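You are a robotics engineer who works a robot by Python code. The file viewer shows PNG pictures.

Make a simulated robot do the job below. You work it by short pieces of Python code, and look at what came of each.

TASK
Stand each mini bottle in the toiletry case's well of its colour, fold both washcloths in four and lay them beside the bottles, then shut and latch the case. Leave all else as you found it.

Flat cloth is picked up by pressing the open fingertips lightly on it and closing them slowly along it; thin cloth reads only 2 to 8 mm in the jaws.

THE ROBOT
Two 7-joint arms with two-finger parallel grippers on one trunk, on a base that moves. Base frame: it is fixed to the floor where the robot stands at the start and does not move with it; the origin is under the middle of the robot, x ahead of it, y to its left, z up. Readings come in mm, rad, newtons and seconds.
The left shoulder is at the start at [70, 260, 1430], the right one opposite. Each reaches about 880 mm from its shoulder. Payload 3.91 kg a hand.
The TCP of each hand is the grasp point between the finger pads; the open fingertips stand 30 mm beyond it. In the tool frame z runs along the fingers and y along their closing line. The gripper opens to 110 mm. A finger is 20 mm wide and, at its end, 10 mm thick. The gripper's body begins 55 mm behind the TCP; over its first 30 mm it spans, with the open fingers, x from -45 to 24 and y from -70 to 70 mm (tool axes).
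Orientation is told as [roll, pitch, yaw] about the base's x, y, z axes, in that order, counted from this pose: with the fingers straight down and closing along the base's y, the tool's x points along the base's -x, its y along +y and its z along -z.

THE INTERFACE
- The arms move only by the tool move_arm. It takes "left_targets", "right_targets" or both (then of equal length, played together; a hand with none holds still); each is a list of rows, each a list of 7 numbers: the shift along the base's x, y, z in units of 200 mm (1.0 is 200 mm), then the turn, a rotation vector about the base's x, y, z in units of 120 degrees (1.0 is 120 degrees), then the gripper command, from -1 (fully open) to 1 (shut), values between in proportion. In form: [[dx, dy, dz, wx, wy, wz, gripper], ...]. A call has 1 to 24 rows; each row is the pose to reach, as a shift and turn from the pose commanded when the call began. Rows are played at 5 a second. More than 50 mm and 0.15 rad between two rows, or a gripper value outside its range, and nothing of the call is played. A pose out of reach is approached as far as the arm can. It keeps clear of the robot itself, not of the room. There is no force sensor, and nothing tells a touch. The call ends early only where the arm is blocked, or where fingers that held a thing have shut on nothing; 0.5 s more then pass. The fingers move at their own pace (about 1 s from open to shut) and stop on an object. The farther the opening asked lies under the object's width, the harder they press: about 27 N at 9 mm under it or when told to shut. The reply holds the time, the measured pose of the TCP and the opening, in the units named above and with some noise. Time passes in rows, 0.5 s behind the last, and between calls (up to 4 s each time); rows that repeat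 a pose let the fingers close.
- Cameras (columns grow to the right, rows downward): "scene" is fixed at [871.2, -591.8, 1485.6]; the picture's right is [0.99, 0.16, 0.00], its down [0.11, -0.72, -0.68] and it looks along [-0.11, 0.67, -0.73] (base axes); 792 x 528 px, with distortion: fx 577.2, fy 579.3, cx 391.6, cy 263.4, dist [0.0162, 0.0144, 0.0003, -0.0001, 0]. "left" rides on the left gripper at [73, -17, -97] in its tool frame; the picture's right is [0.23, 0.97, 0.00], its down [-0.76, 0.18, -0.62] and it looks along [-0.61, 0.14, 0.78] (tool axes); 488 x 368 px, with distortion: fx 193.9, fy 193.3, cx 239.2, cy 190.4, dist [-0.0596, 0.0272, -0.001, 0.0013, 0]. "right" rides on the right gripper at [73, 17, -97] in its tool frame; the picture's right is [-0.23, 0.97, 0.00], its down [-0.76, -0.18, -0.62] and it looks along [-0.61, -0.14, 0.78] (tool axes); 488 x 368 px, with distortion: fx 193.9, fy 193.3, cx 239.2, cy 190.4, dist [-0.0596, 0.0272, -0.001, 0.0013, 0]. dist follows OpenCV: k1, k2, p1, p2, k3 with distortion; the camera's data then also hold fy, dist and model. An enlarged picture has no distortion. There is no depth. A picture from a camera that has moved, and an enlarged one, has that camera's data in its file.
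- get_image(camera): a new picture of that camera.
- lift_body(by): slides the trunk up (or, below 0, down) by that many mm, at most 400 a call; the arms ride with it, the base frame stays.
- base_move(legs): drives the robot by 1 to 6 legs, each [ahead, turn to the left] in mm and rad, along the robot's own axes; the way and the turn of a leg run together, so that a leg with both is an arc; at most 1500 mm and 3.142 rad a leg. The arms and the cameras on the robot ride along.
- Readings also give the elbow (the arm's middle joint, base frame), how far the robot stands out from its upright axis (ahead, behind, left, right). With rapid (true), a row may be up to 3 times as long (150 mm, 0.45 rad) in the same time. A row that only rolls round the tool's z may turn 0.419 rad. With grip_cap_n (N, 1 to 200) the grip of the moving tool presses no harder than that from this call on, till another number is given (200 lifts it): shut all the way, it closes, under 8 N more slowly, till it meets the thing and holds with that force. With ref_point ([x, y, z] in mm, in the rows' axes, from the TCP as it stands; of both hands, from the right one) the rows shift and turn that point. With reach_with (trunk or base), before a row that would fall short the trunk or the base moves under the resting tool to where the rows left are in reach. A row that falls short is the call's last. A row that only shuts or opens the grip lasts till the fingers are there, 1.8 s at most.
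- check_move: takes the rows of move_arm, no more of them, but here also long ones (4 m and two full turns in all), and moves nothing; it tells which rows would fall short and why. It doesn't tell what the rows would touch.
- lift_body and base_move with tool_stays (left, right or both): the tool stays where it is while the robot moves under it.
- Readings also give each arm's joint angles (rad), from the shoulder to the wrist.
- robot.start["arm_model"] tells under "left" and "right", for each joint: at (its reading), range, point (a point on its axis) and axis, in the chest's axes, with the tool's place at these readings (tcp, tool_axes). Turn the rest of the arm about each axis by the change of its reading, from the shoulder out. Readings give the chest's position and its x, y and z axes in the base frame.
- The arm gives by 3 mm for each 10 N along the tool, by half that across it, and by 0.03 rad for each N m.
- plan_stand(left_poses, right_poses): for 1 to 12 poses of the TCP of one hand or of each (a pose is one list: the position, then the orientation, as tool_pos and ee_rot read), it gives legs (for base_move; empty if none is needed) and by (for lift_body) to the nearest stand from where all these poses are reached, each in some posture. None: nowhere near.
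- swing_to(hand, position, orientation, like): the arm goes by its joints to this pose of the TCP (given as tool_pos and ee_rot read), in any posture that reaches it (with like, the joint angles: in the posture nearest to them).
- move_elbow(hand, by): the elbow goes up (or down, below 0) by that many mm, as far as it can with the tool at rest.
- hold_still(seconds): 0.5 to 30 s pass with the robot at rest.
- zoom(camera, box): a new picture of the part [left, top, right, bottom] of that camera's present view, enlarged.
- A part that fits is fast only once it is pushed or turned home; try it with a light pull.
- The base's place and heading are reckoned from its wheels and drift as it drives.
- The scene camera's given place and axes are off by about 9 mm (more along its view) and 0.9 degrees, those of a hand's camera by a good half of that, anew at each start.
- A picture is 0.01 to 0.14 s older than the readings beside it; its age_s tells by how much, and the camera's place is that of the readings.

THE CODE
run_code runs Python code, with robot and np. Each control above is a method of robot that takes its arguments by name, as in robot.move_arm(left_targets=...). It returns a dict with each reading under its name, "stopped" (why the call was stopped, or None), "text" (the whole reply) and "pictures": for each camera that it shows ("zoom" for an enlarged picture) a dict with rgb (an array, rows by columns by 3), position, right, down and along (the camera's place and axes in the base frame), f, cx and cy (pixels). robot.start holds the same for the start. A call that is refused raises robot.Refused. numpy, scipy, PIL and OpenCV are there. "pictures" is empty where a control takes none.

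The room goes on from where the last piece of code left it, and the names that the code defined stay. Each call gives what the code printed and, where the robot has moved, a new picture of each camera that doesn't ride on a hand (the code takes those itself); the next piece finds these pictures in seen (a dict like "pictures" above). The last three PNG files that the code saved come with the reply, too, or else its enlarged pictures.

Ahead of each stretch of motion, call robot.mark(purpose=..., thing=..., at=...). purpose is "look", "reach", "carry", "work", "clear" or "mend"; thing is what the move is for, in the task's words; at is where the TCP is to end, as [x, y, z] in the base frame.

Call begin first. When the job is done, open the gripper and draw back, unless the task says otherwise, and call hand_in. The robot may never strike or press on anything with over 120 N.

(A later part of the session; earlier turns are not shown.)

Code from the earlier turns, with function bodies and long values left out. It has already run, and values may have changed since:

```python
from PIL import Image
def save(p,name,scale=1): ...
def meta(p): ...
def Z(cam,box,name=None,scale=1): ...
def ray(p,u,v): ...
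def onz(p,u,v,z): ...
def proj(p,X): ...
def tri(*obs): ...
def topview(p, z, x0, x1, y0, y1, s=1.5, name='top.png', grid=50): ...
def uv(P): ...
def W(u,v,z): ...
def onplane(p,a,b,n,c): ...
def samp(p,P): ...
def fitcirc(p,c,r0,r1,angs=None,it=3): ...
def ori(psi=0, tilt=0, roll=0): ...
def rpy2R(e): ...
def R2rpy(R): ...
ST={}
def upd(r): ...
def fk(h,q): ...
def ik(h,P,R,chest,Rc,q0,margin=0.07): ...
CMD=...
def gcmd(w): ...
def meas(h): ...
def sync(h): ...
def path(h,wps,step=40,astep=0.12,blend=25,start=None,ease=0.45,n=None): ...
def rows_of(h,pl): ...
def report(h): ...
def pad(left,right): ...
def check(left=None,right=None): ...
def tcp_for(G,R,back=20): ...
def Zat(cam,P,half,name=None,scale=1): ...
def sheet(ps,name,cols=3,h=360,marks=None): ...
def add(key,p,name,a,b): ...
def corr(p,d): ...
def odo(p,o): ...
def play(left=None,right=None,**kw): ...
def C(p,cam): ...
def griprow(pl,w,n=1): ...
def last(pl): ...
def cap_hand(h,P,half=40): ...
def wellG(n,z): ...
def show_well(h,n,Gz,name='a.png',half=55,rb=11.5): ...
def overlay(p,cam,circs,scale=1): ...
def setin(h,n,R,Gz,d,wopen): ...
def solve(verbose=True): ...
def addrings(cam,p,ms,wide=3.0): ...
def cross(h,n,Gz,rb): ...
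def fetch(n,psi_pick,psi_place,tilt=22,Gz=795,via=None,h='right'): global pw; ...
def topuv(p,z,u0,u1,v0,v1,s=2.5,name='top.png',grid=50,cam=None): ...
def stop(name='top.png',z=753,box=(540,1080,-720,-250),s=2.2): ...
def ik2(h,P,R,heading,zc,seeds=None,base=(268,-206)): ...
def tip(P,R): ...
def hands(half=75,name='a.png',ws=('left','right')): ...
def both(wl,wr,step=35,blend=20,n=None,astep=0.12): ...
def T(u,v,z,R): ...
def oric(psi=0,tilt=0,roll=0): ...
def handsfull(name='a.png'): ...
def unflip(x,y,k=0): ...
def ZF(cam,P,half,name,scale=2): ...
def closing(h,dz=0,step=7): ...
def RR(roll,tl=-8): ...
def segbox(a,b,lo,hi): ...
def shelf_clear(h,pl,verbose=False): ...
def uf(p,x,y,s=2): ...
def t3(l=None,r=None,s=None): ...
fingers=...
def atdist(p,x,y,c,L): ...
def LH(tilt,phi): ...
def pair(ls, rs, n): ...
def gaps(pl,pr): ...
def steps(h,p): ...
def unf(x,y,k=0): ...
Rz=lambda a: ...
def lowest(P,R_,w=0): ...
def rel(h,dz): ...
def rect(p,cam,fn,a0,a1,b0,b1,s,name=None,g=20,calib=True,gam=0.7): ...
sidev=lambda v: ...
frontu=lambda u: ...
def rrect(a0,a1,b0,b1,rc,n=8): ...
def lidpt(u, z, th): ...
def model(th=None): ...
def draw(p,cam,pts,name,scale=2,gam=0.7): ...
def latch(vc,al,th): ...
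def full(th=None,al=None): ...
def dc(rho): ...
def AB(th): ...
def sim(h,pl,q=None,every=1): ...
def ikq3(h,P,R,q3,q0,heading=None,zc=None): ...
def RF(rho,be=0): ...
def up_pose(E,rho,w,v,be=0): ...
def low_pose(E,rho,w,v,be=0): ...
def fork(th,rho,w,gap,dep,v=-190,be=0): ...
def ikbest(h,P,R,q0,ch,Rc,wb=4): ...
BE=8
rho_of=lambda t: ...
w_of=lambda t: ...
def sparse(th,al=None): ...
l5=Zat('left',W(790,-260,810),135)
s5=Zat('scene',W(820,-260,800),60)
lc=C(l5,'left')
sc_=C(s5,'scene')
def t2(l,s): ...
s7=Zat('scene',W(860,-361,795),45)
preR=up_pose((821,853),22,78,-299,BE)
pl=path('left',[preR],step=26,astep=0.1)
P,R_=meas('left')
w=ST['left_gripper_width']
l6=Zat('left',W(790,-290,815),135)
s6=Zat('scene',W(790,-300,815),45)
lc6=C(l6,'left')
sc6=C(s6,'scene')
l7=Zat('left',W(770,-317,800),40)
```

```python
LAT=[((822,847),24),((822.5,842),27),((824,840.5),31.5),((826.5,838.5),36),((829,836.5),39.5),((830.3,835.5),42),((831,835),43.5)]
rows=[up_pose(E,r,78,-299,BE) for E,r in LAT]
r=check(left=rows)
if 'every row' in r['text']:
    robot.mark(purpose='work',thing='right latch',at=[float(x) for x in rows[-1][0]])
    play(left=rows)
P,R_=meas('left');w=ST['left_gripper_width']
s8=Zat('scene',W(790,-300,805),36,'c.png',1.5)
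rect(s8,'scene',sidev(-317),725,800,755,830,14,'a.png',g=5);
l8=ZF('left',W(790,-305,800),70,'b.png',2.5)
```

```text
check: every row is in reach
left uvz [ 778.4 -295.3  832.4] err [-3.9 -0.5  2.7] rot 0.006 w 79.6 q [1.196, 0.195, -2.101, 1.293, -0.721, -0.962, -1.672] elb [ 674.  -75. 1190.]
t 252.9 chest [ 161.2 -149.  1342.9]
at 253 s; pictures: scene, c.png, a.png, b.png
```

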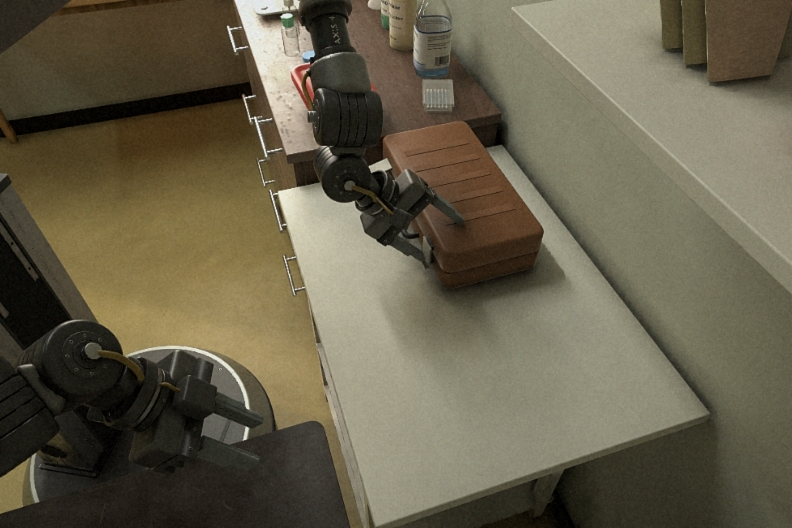

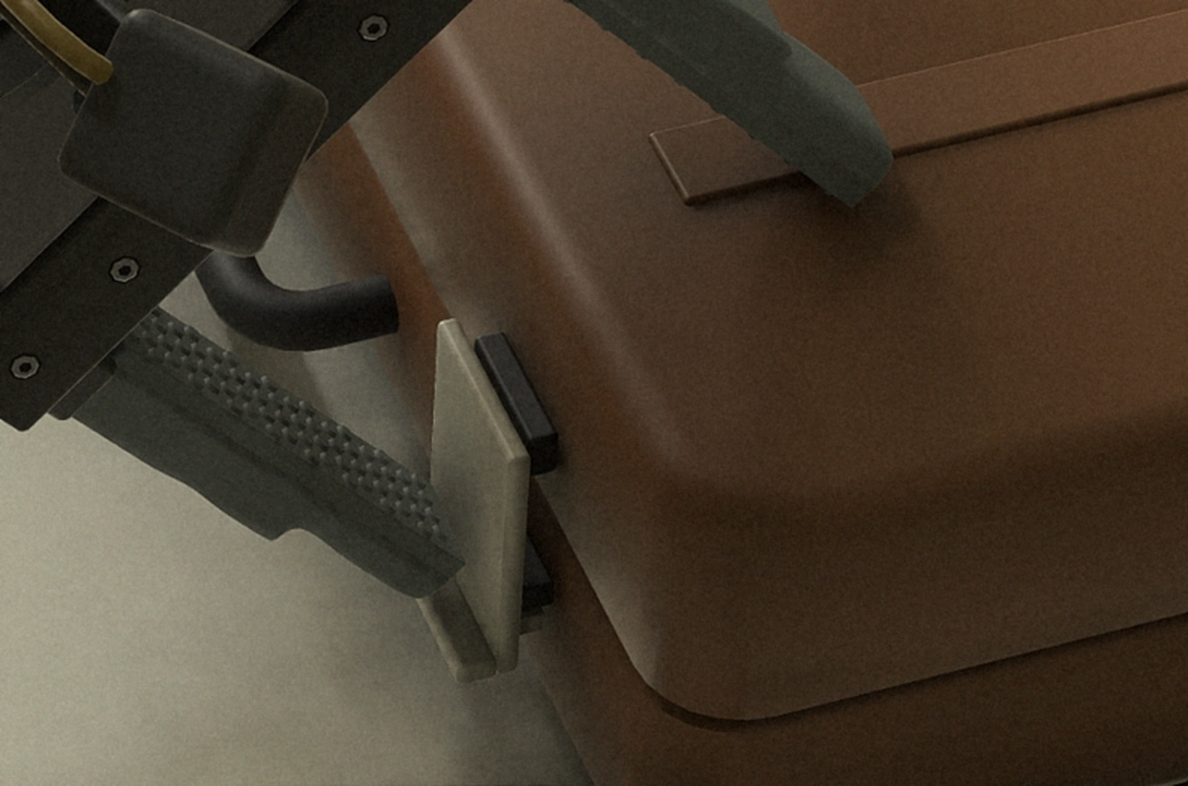

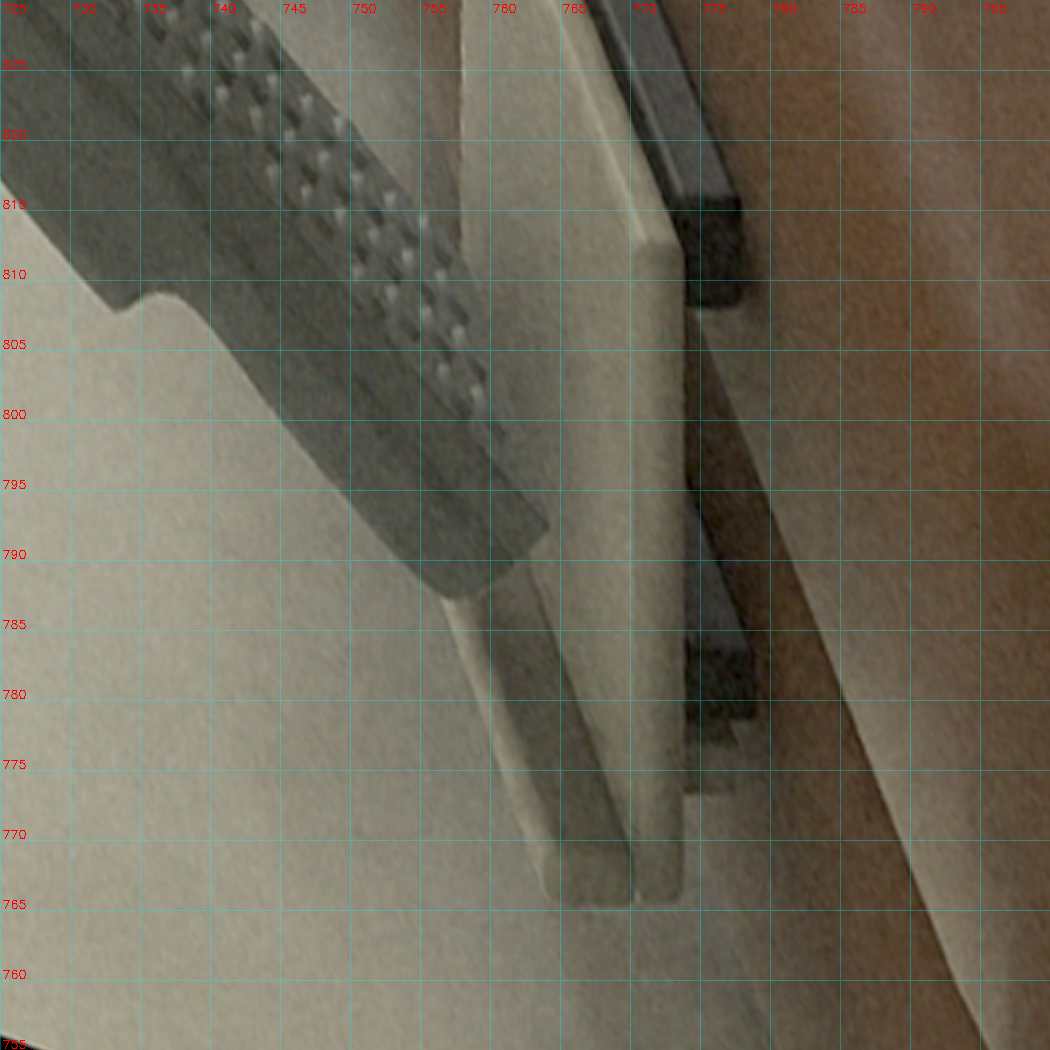

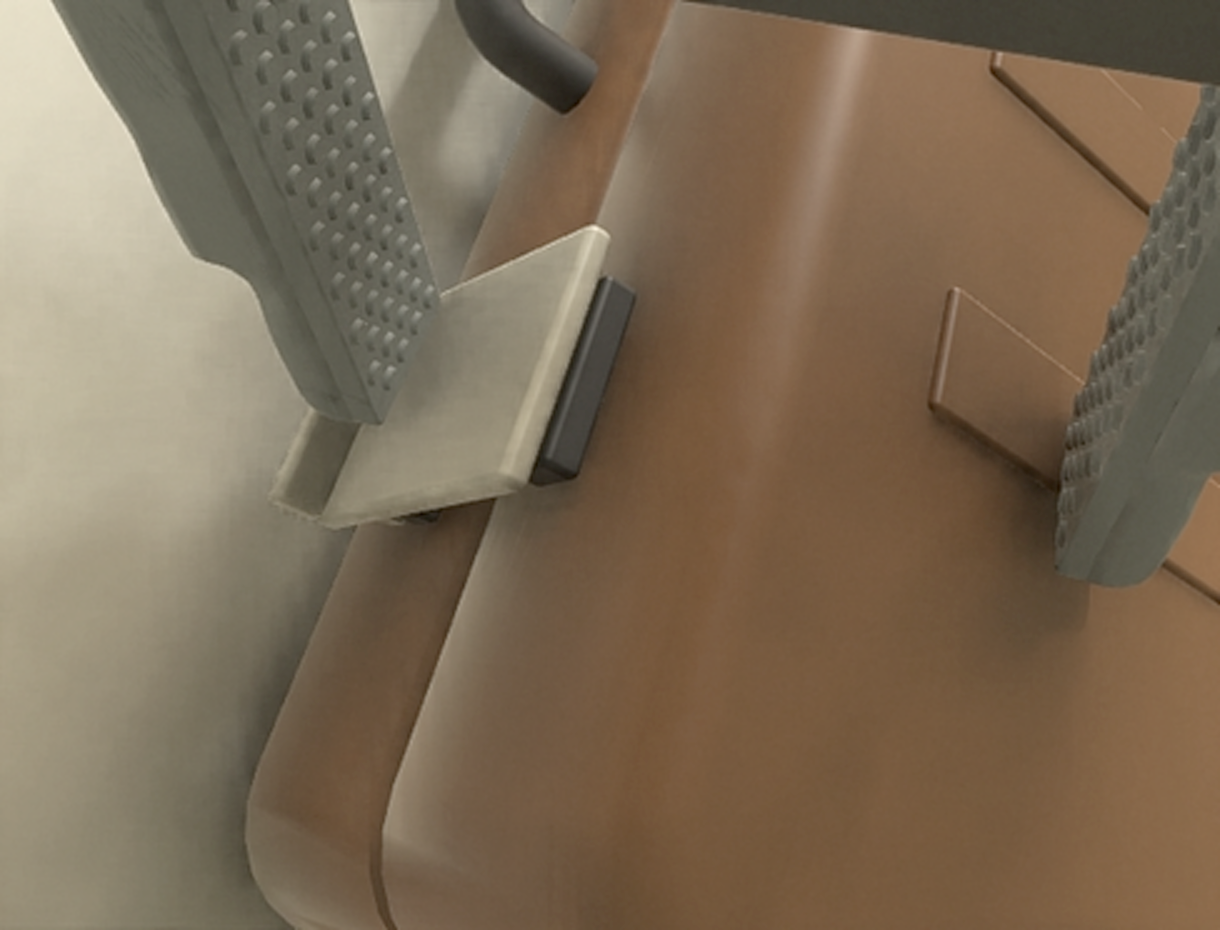

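```python
preL=up_pose((821,853),22,78,-89,0)
pl=path('left',[up_pose((822,846),41,78,-298,BE),up_pose((819,862),31,78,-262,BE),up_pose((820,858),24,78,-150,3),preL],step=30,astep=0.1,blend=10)
for p in pl:
    F=np.array([uv(x) for x in fingers(*p)]);print(uv(p[0]),lowest(*p),'low finger u',np.sort(F[:,0])[:12].max().round(1))
r=check(left=pl+[up_pose(E,r_,78,-89,0) for E,r_ in LAT])
if 'every row' in r['text']:
    robot.mark(purpose='reach',thing='left latch',at=[float(x) for x in preL[0]])
    play(left=pl)
P,R_=meas('left');w=ST['left_gripper_width']
l9=Zat('left',W(790,-95,815),135);draw(l9,'left',fingers(P,R_,w),'b.png',3)
s9=Zat('scene',W(780,-190,810),70,'c.png',1.8)
s8=Zat('scene',W(775,-305,795),24);rect(s8,'scene',sidev(-317),745,800,755,830,12,'a.png',g=5);
```

```text
[ 773.3 -290.   844.7] (np.float64(845.2), np.float64(789.9)) low finger u 763.3
[ 771.2 -270.2  859. ] (np.float64(867.2), np.float64(806.2)) low finger u 756.5
[ 770.5 -246.1  867.6] (np.float64(881.8), np.float64(816.7)) low finger u 752.3
[ 771.  -216.5  868.2] (np.float64(885.6), np.float64(818.2)) low finger u 751.2
[ 771.5 -186.8  868.8] (np.float64(889.3), np.float64(819.8)) low finger u 750.2
[ 772.  -157.1  869.3] (np.float64(893.0), np.float64(821.5)) low finger u 749.2
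[ 772.7 -127.5  868.3] (np.float64(894.4), np.float64(821.3)) low finger u 748.8
[ 773.3 -102.3  866.9] (np.float64(894.6), np.float64(820.5)) low finger u 748.7
[773.6 -89.  866.2] (np.float64(894.7), np.float64(820.0)) low finger u 748.7
check: every row is in reach
STOP/NOTE: stopped in row 2 (left hand): the held thing left the tool; the commanded pose is now the measured one ['stopped in row 2 (left hand): the held thing left the tool; the commanded pose is now the measured one']
left uvz [ 771.3 -274.1  854.4] err [  -2.3 -185.1  -11.8] rot 0.282 w 77.4 q [1.244, 0.295, -2.019, 1.436, -0.84, -0.873, -1.632] elb [ 692.9  -44.3 1211. ]
at 254 s; pictures: scene, b.png, c.png, a.png
```

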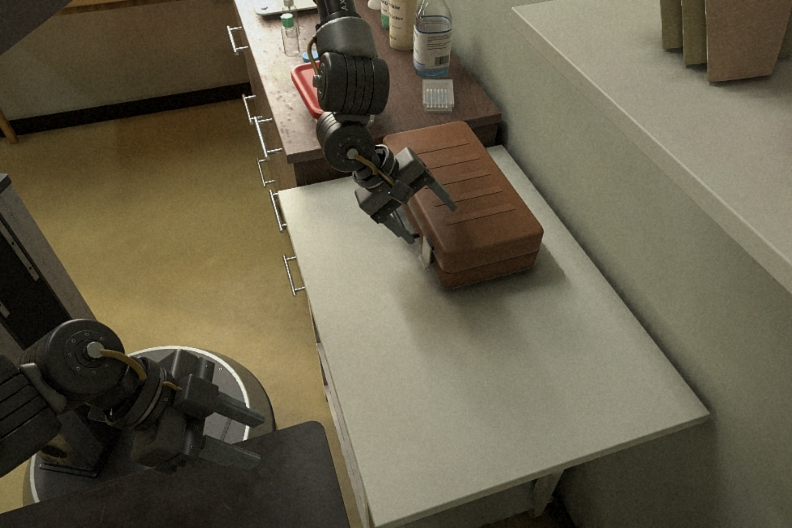

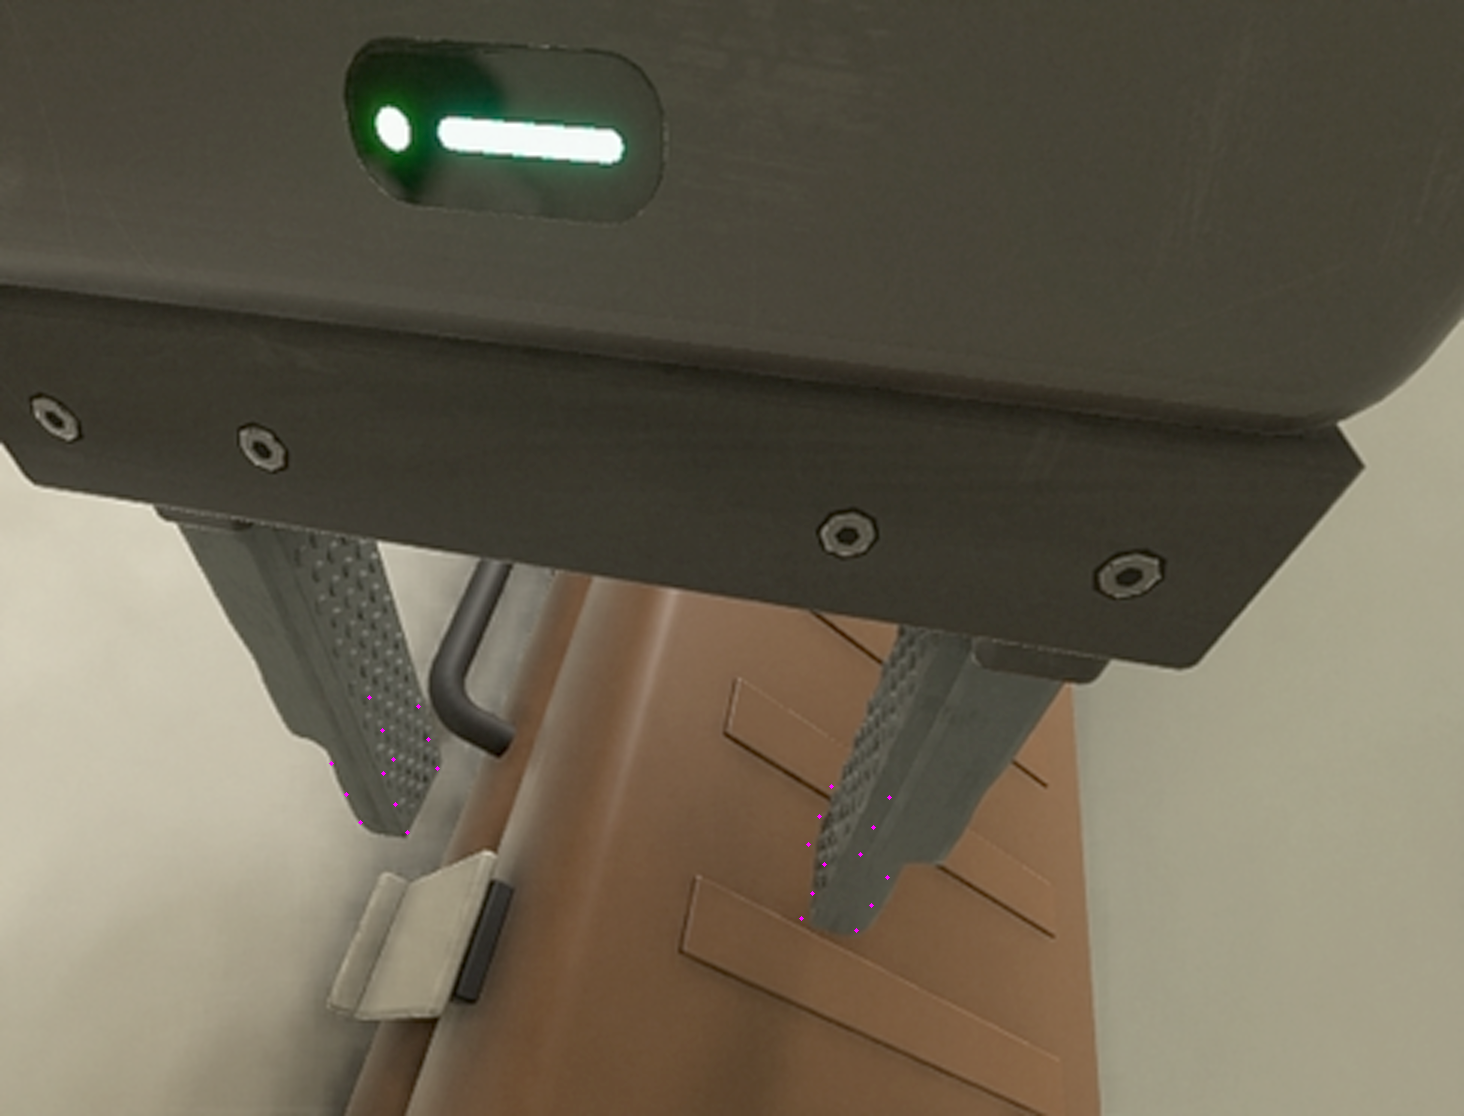

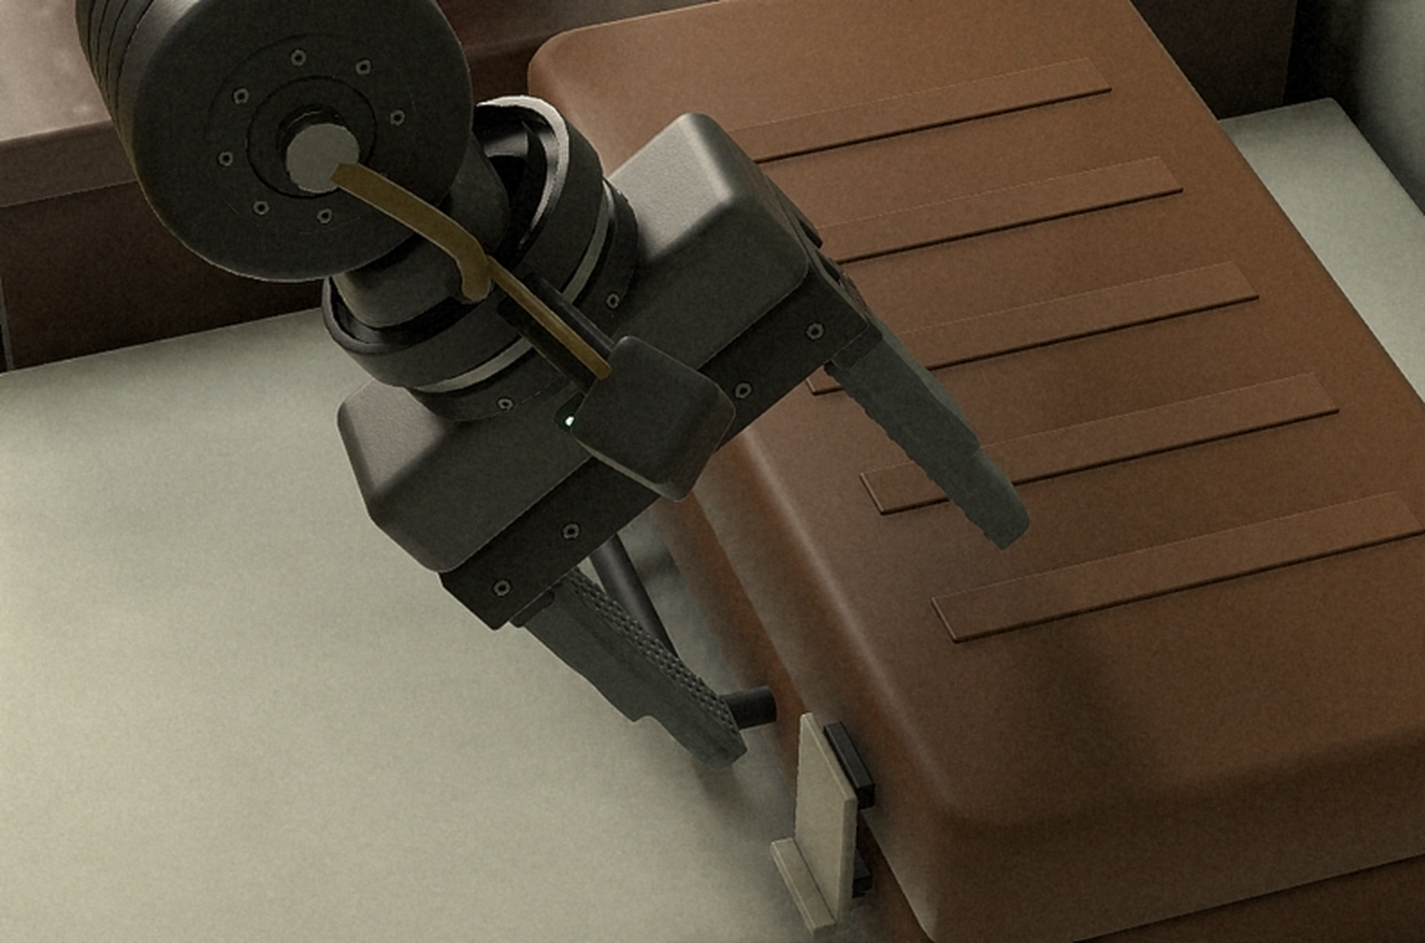

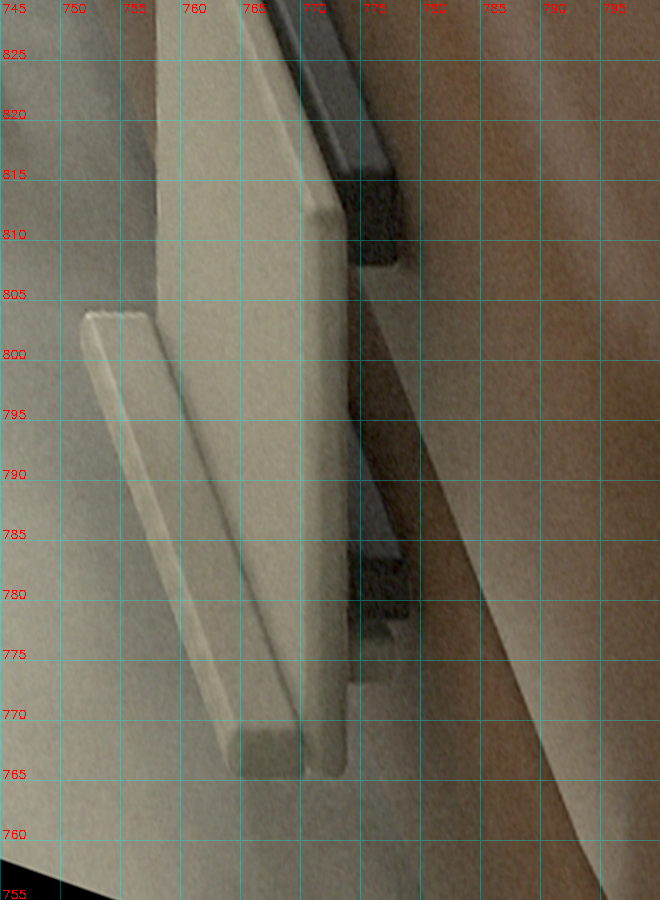

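```python
CMD['left']['w']=78
pl=path('left',[up_pose((819,862),30,78,-240,BE),up_pose((820,858),24,78,-150,3),preL],step=32,astep=0.1,blend=10)
for p in pl: print(uv(p[0]),lowest(*p))
robot.mark(purpose='reach',thing='left latch',at=[float(x) for x in preL[0]])
play(left=pl)
P,R_=meas('left');w=ST['left_gripper_width']
l9=Zat('left',W(790,-95,815),135);draw(l9,'left',fingers(P,R_,w),'b.png',3)
s9=Zat('scene',W(780,-90,810),40);draw(s9,'scene',fingers(P,R_,w),'c.png',1.8);
```

```text
[ 770.8 -253.5  861.8] (np.float64(872.3), np.float64(809.7))
[ 770.6 -223.4  868.4] (np.float64(884.2), np.float64(818.0))
[ 771.3 -192.1  868.9] (np.float64(888.4), np.float64(819.6))
[ 771.9 -160.8  869.3] (np.float64(892.5), np.float64(821.3))
[ 772.6 -129.6  868.5] (np.float64(894.3), np.float64(821.3))
[ 773.3 -103.1  867. ] (np.float64(894.6), np.float64(820.5))
[773.6 -89.  866.2] (np.float64(894.7), np.float64(820.0))
left uvz [773.4 -89.9 865.4] err [-0.2 -0.9 -0.8] rot 0.003 w 77.4 q [1.311, 0.709, -2.037, 1.728, -0.92, -0.672, -1.693] elb [ 712.1  106.3 1251. ]
t 255.5 chest [ 163.4 -149.3 1342.9]
at 256 s; pictures: scene, b.png, c.png
```

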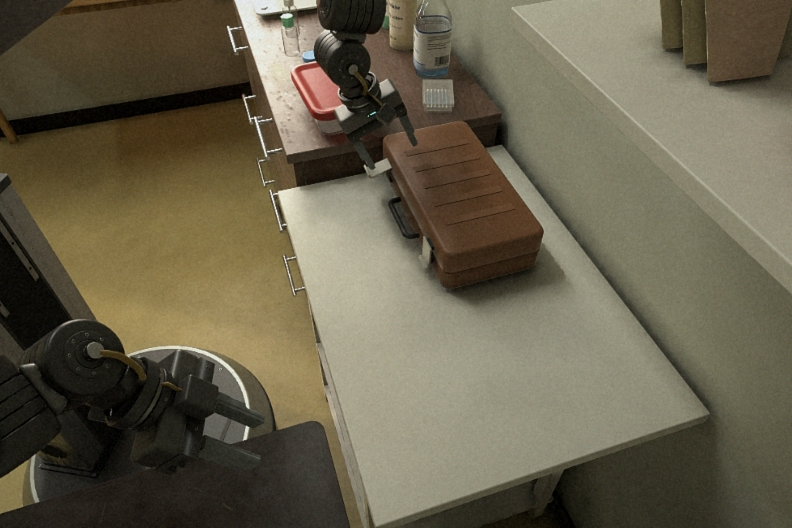

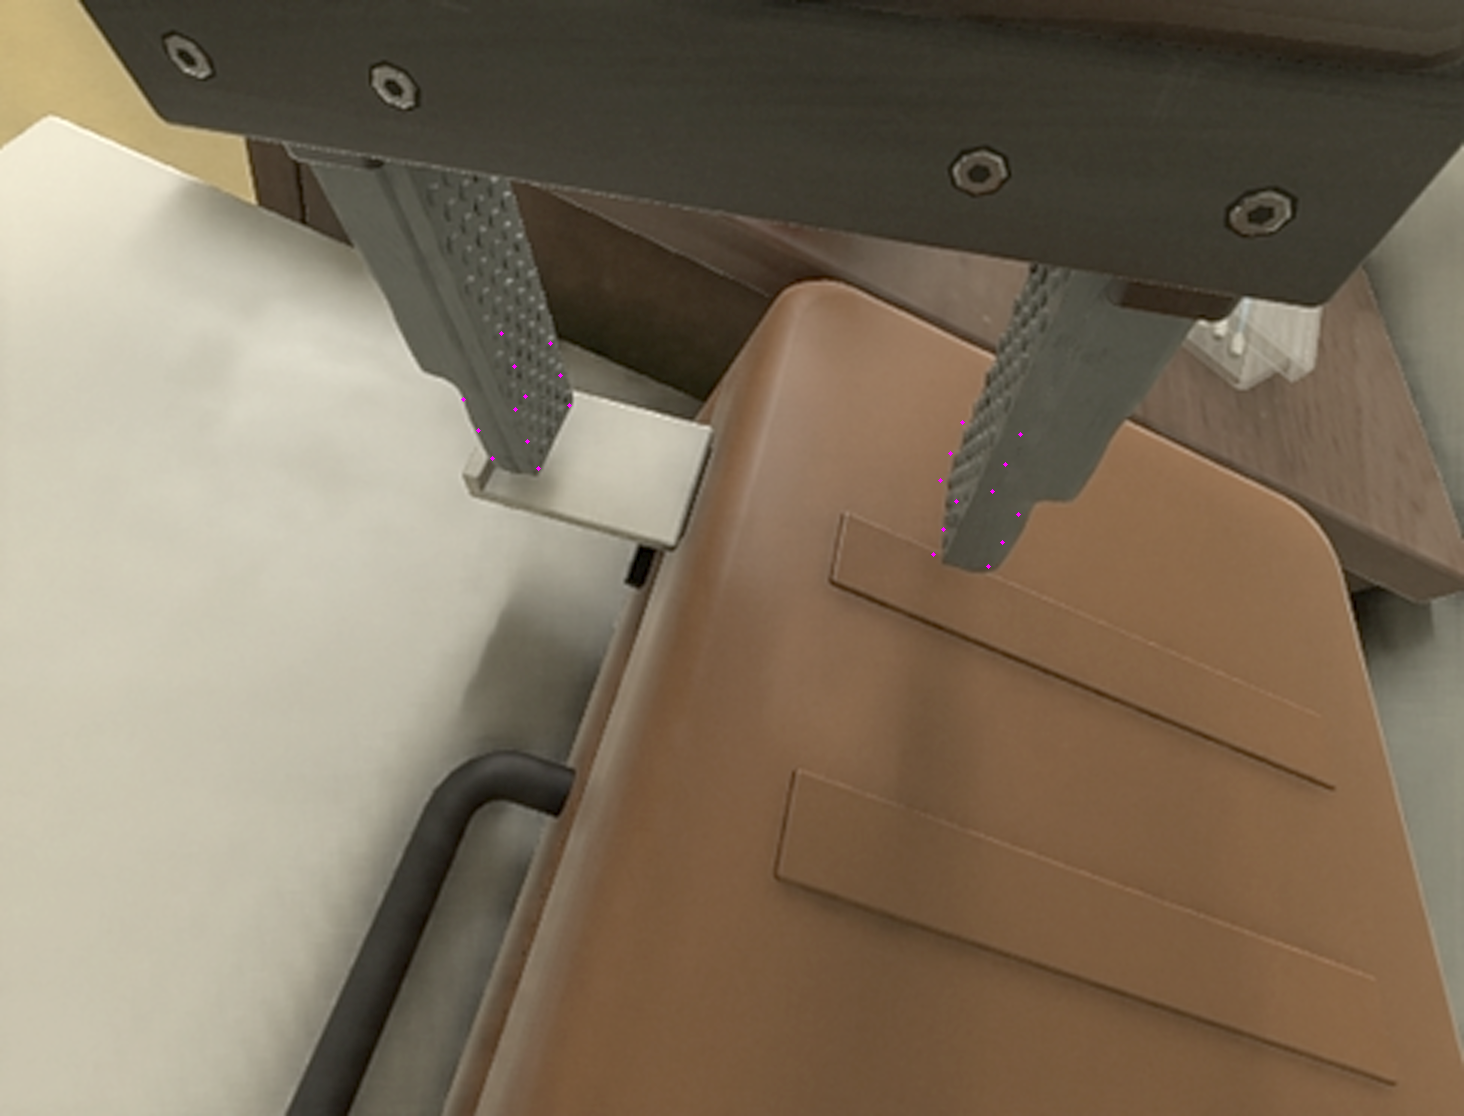

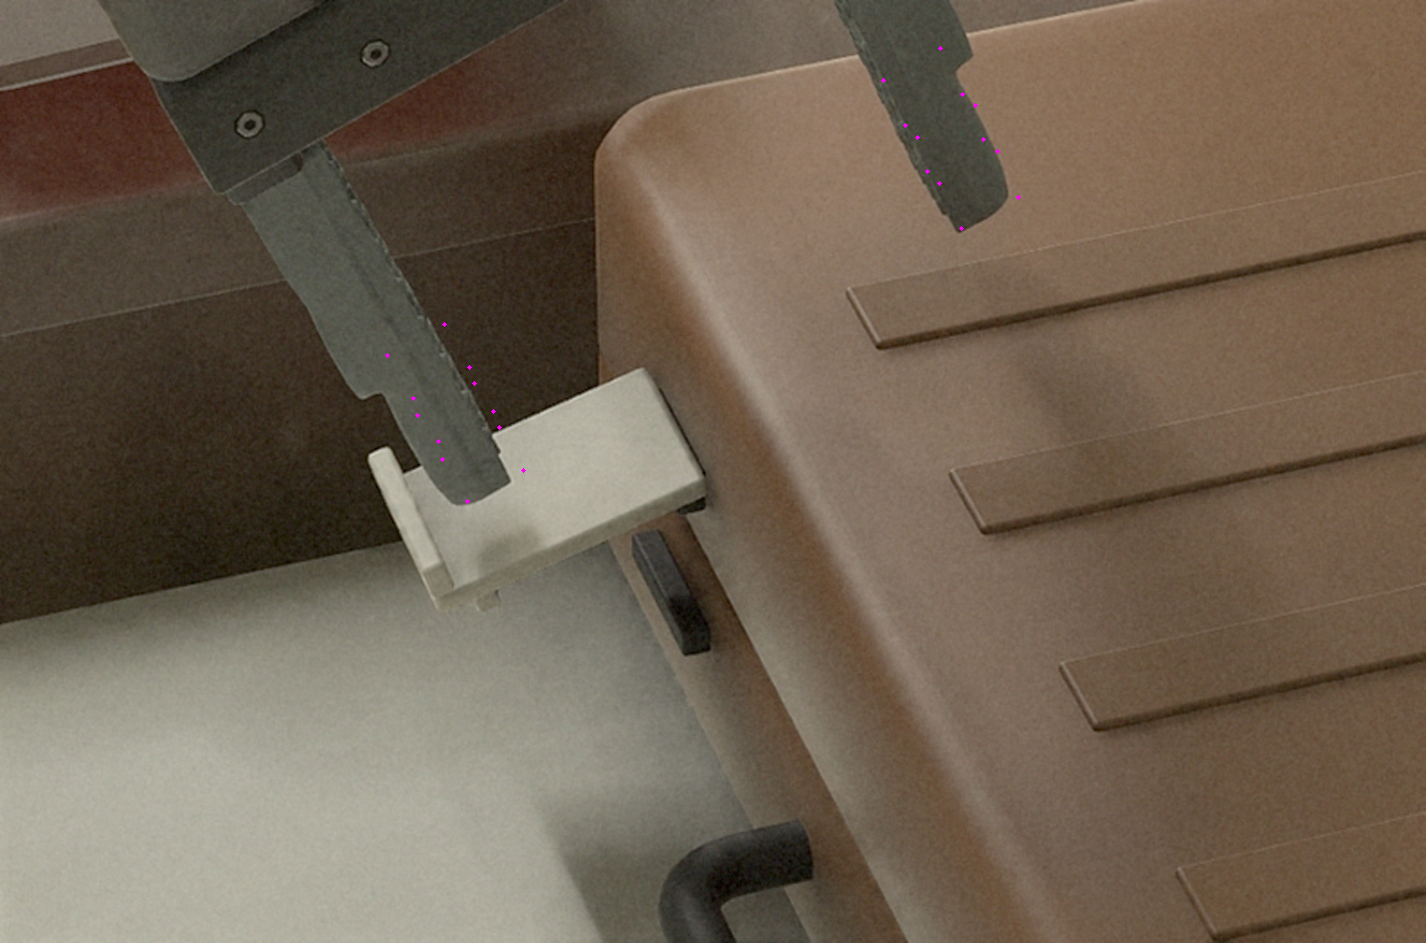

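```python
lc9=C(l9,'left')
a=[uv(onz(lc9,*uf(l9,*q,3),z)) for q,z in(((712,428),814),((674,544),814),((846,514),838),((830,580),838))];print(a)
vL=(a[0][1]+a[1][1])/2;du=(a[0][0]+a[1][0])/2-780;print(vL,du)
vv=min(vL-4,a[2][1]+2)
rows=[up_pose((E[0]+du+0.3,E[1]-0.3),r_,78,vv+0.8,0) for E,r_ in LAT]
if abs(du)<2.5 and abs(vv+89)<6:
    robot.mark(purpose='work',thing='left latch',at=[float(x) for x in rows[-1][0]])
    play(left=rows)
s8=Zat('scene',W(790,-88,805),32,'c.png',1.5)
rect(s8,'scene',sidev(vL-15),725,800,755,830,12,'a.png',g=5);
l8=ZF('left',W(790,-90,800),70,'b.png',2.5)
```

```text
[array([781.2, -67.2, 814. ]), array([781.1, -97.9, 814. ]), array([808.5, -88.8, 838. ]), array([ 807.7, -103.6,  838. ])]
-82.55000000000001 1.150000000000091
left uvz [780.  -87.1 832. ] err [-3.5 -1.1  2.4] rot 0.002 w 79.0 q [1.197, 0.63, -2.196, 1.691, -0.611, -1.14, -1.758] elb [ 700.9   86.2 1209. ]
t 257.3 chest [ 160.8 -149.4 1343.1]
at 257 s; pictures: scene, c.png, a.png, b.png
```

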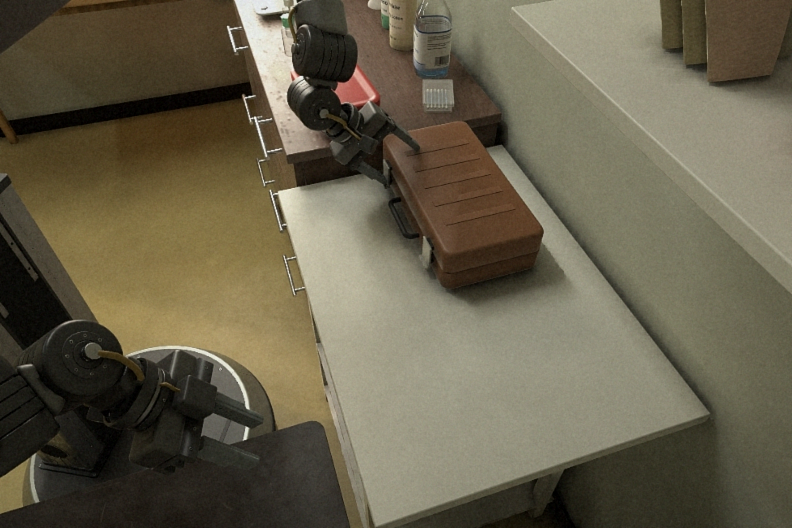

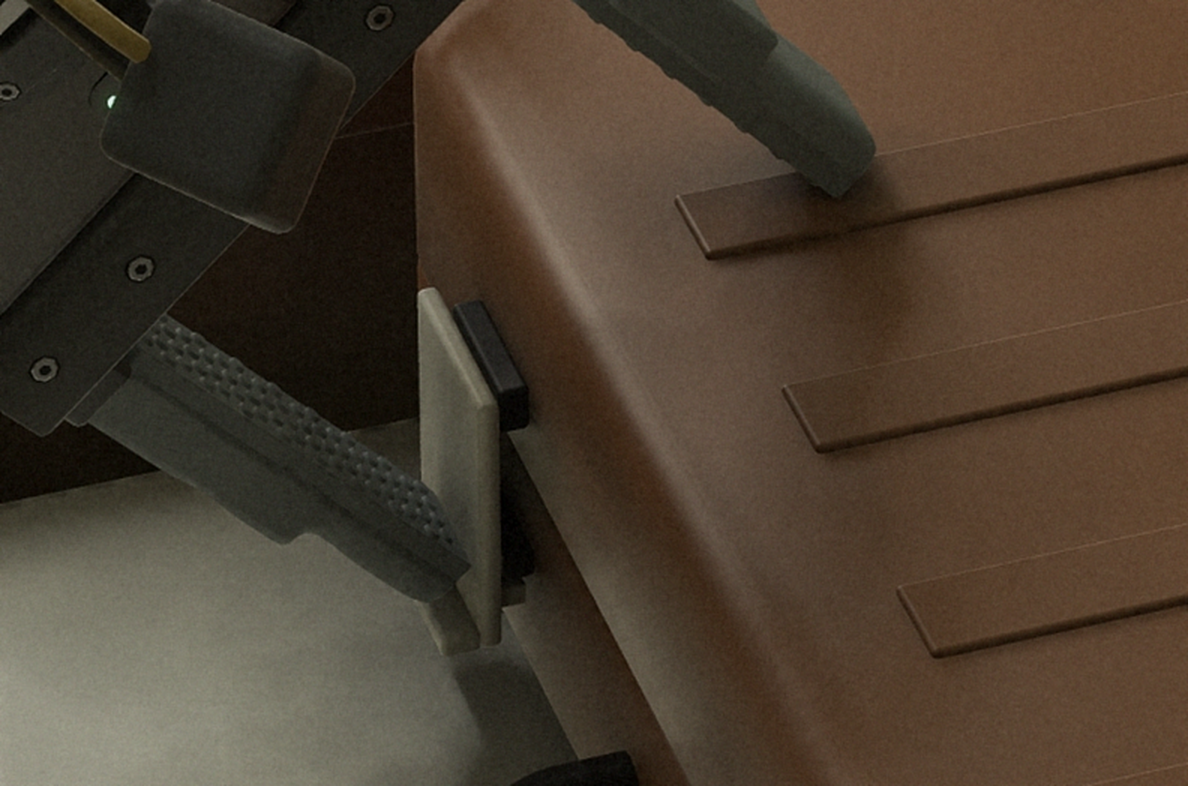

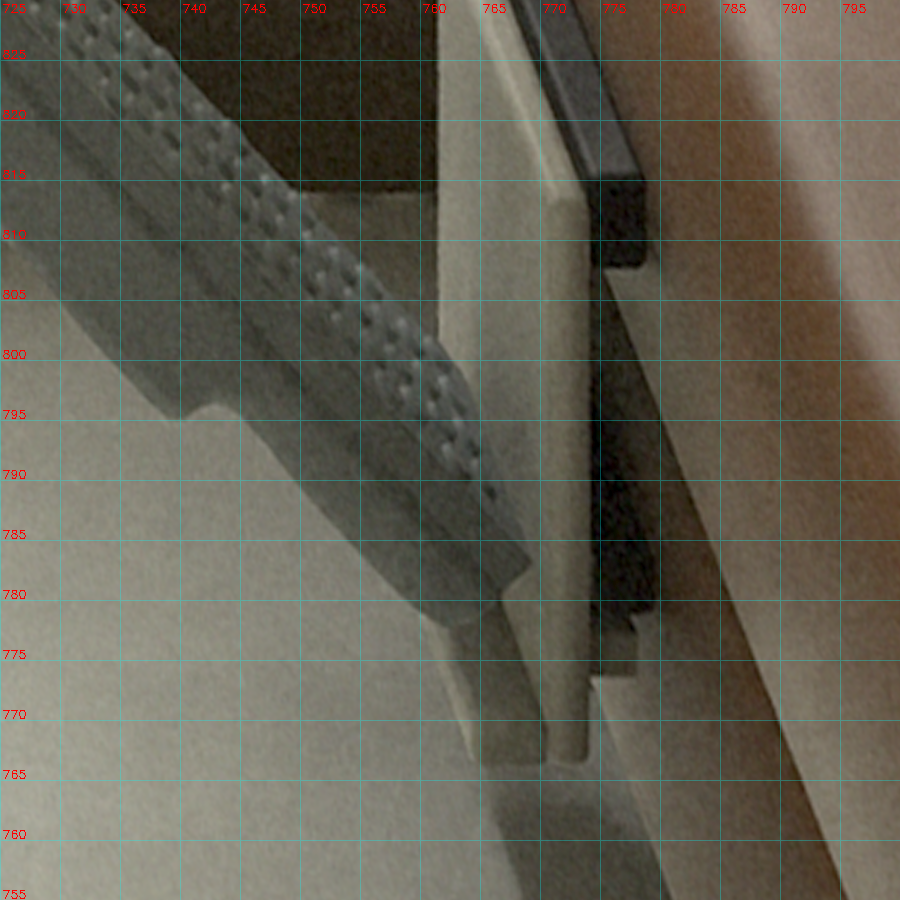

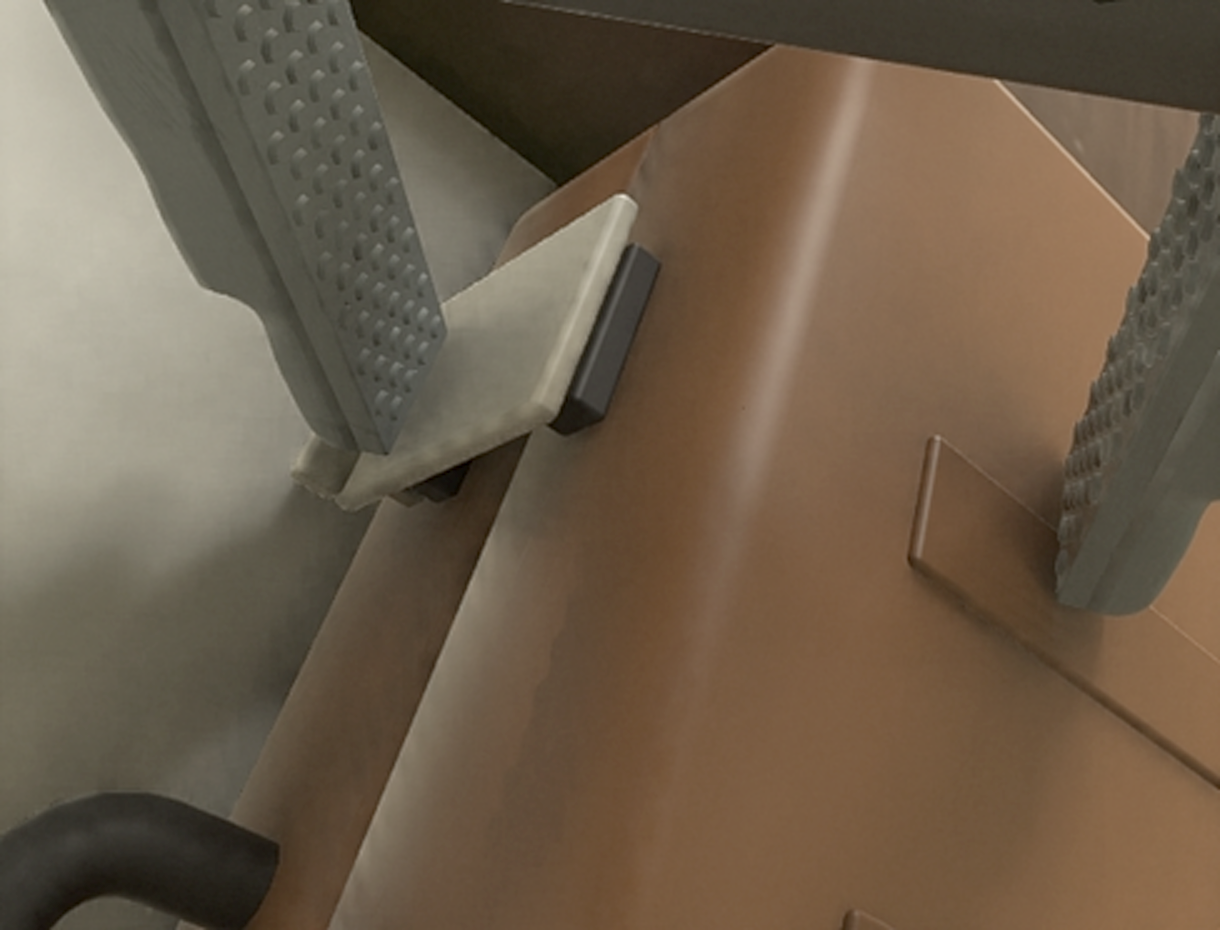

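```python
end=T(700,-150,925,RF(28,4))+(110,)
P0=CMD['left']['P'];R0=CMD['left']['R']
first=(P0-12*R0[:,2],R0,88)
pl=[first]+path('left',[(P0-45*R0[:,2]+W(0,-12,0),R0,104),end],start=first,step=34,astep=0.1,blend=15)
for p in pl: print(uv(p[0]),round(p[2]),lowest(*p))
pr_=[(CMD['right']['P'],CMD['right']['R'],110)]*len(pl)
r=check(left=pl)
if 'every row' in r['text']:
    robot.mark(purpose='clear',thing='toiletry case',at=[float(x) for x in end[0]])
    play(left=pl,right=pr_)
sA=Zat('scene',W(775,-305,795),24);i1=rect(sA,'scene',sidev(-317),745,800,755,830,10,g=5)
sB=Zat('scene',W(775,-88,795),22);i2=rect(sB,'scene',sidev(vL-15),745,800,755,830,10,g=5)
Image.fromarray(np.hstack([i2,i1])).save('a.png')
s9=Zat('scene',W(850,-190,800),95,'c.png',1.7)
p0=robot.start['pictures']['scene']['rgb'];p1=robot.get_image(camera='scene')['pictures']['scene']['rgb']
Image.fromarray(np.hstack([p0,p1]).astype(np.uint8)).save('b.png')
```

```text
[775.2 -86.  838.3] 88 (np.float64(836.9), np.float64(779.4))
[761.  -93.5 853.3] 98 (np.float64(851.9), np.float64(790.9))
[ 742.5 -105.5  875.6] 105 (np.float64(877.3), np.float64(811.9))
[ 725.4 -118.3  898.6] 106 (np.float64(905.6), np.float64(836.4))
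[ 708.2 -131.2  921.6] 108 (np.float64(933.7), np.float64(861.3))
[ 693.7 -142.1  941.1] 109 (np.float64(957.6), np.float64(882.7))
[ 686.  -147.9  951.4] 110 (np.float64(970.2), np.float64(894.2))
check: every row is in reach
left uvz [ 686.  -149.2  951.3] err [ 0.  -1.3 -0.1] rot 0.006 w 108.0 q [1.484, 0.459, -2.107, 2.138, -1.375, -0.805, -0.902] elb [ 723.7    7.5 1296. ]
right uvz [ 437.7 -578.1  881.9] err [ 1.1 -1.1 -1.4] rot 0.003 w 109.7 q [0.89, 0.911, -1.857, 2.08, 0.091, -1.004, 1.478] elb [ 137.4 -750.3 1175. ]
t 259.1 chest [ 163.1 -149.9 1342.3]
at 259 s; pictures: scene, a.png, c.png, b.png
```

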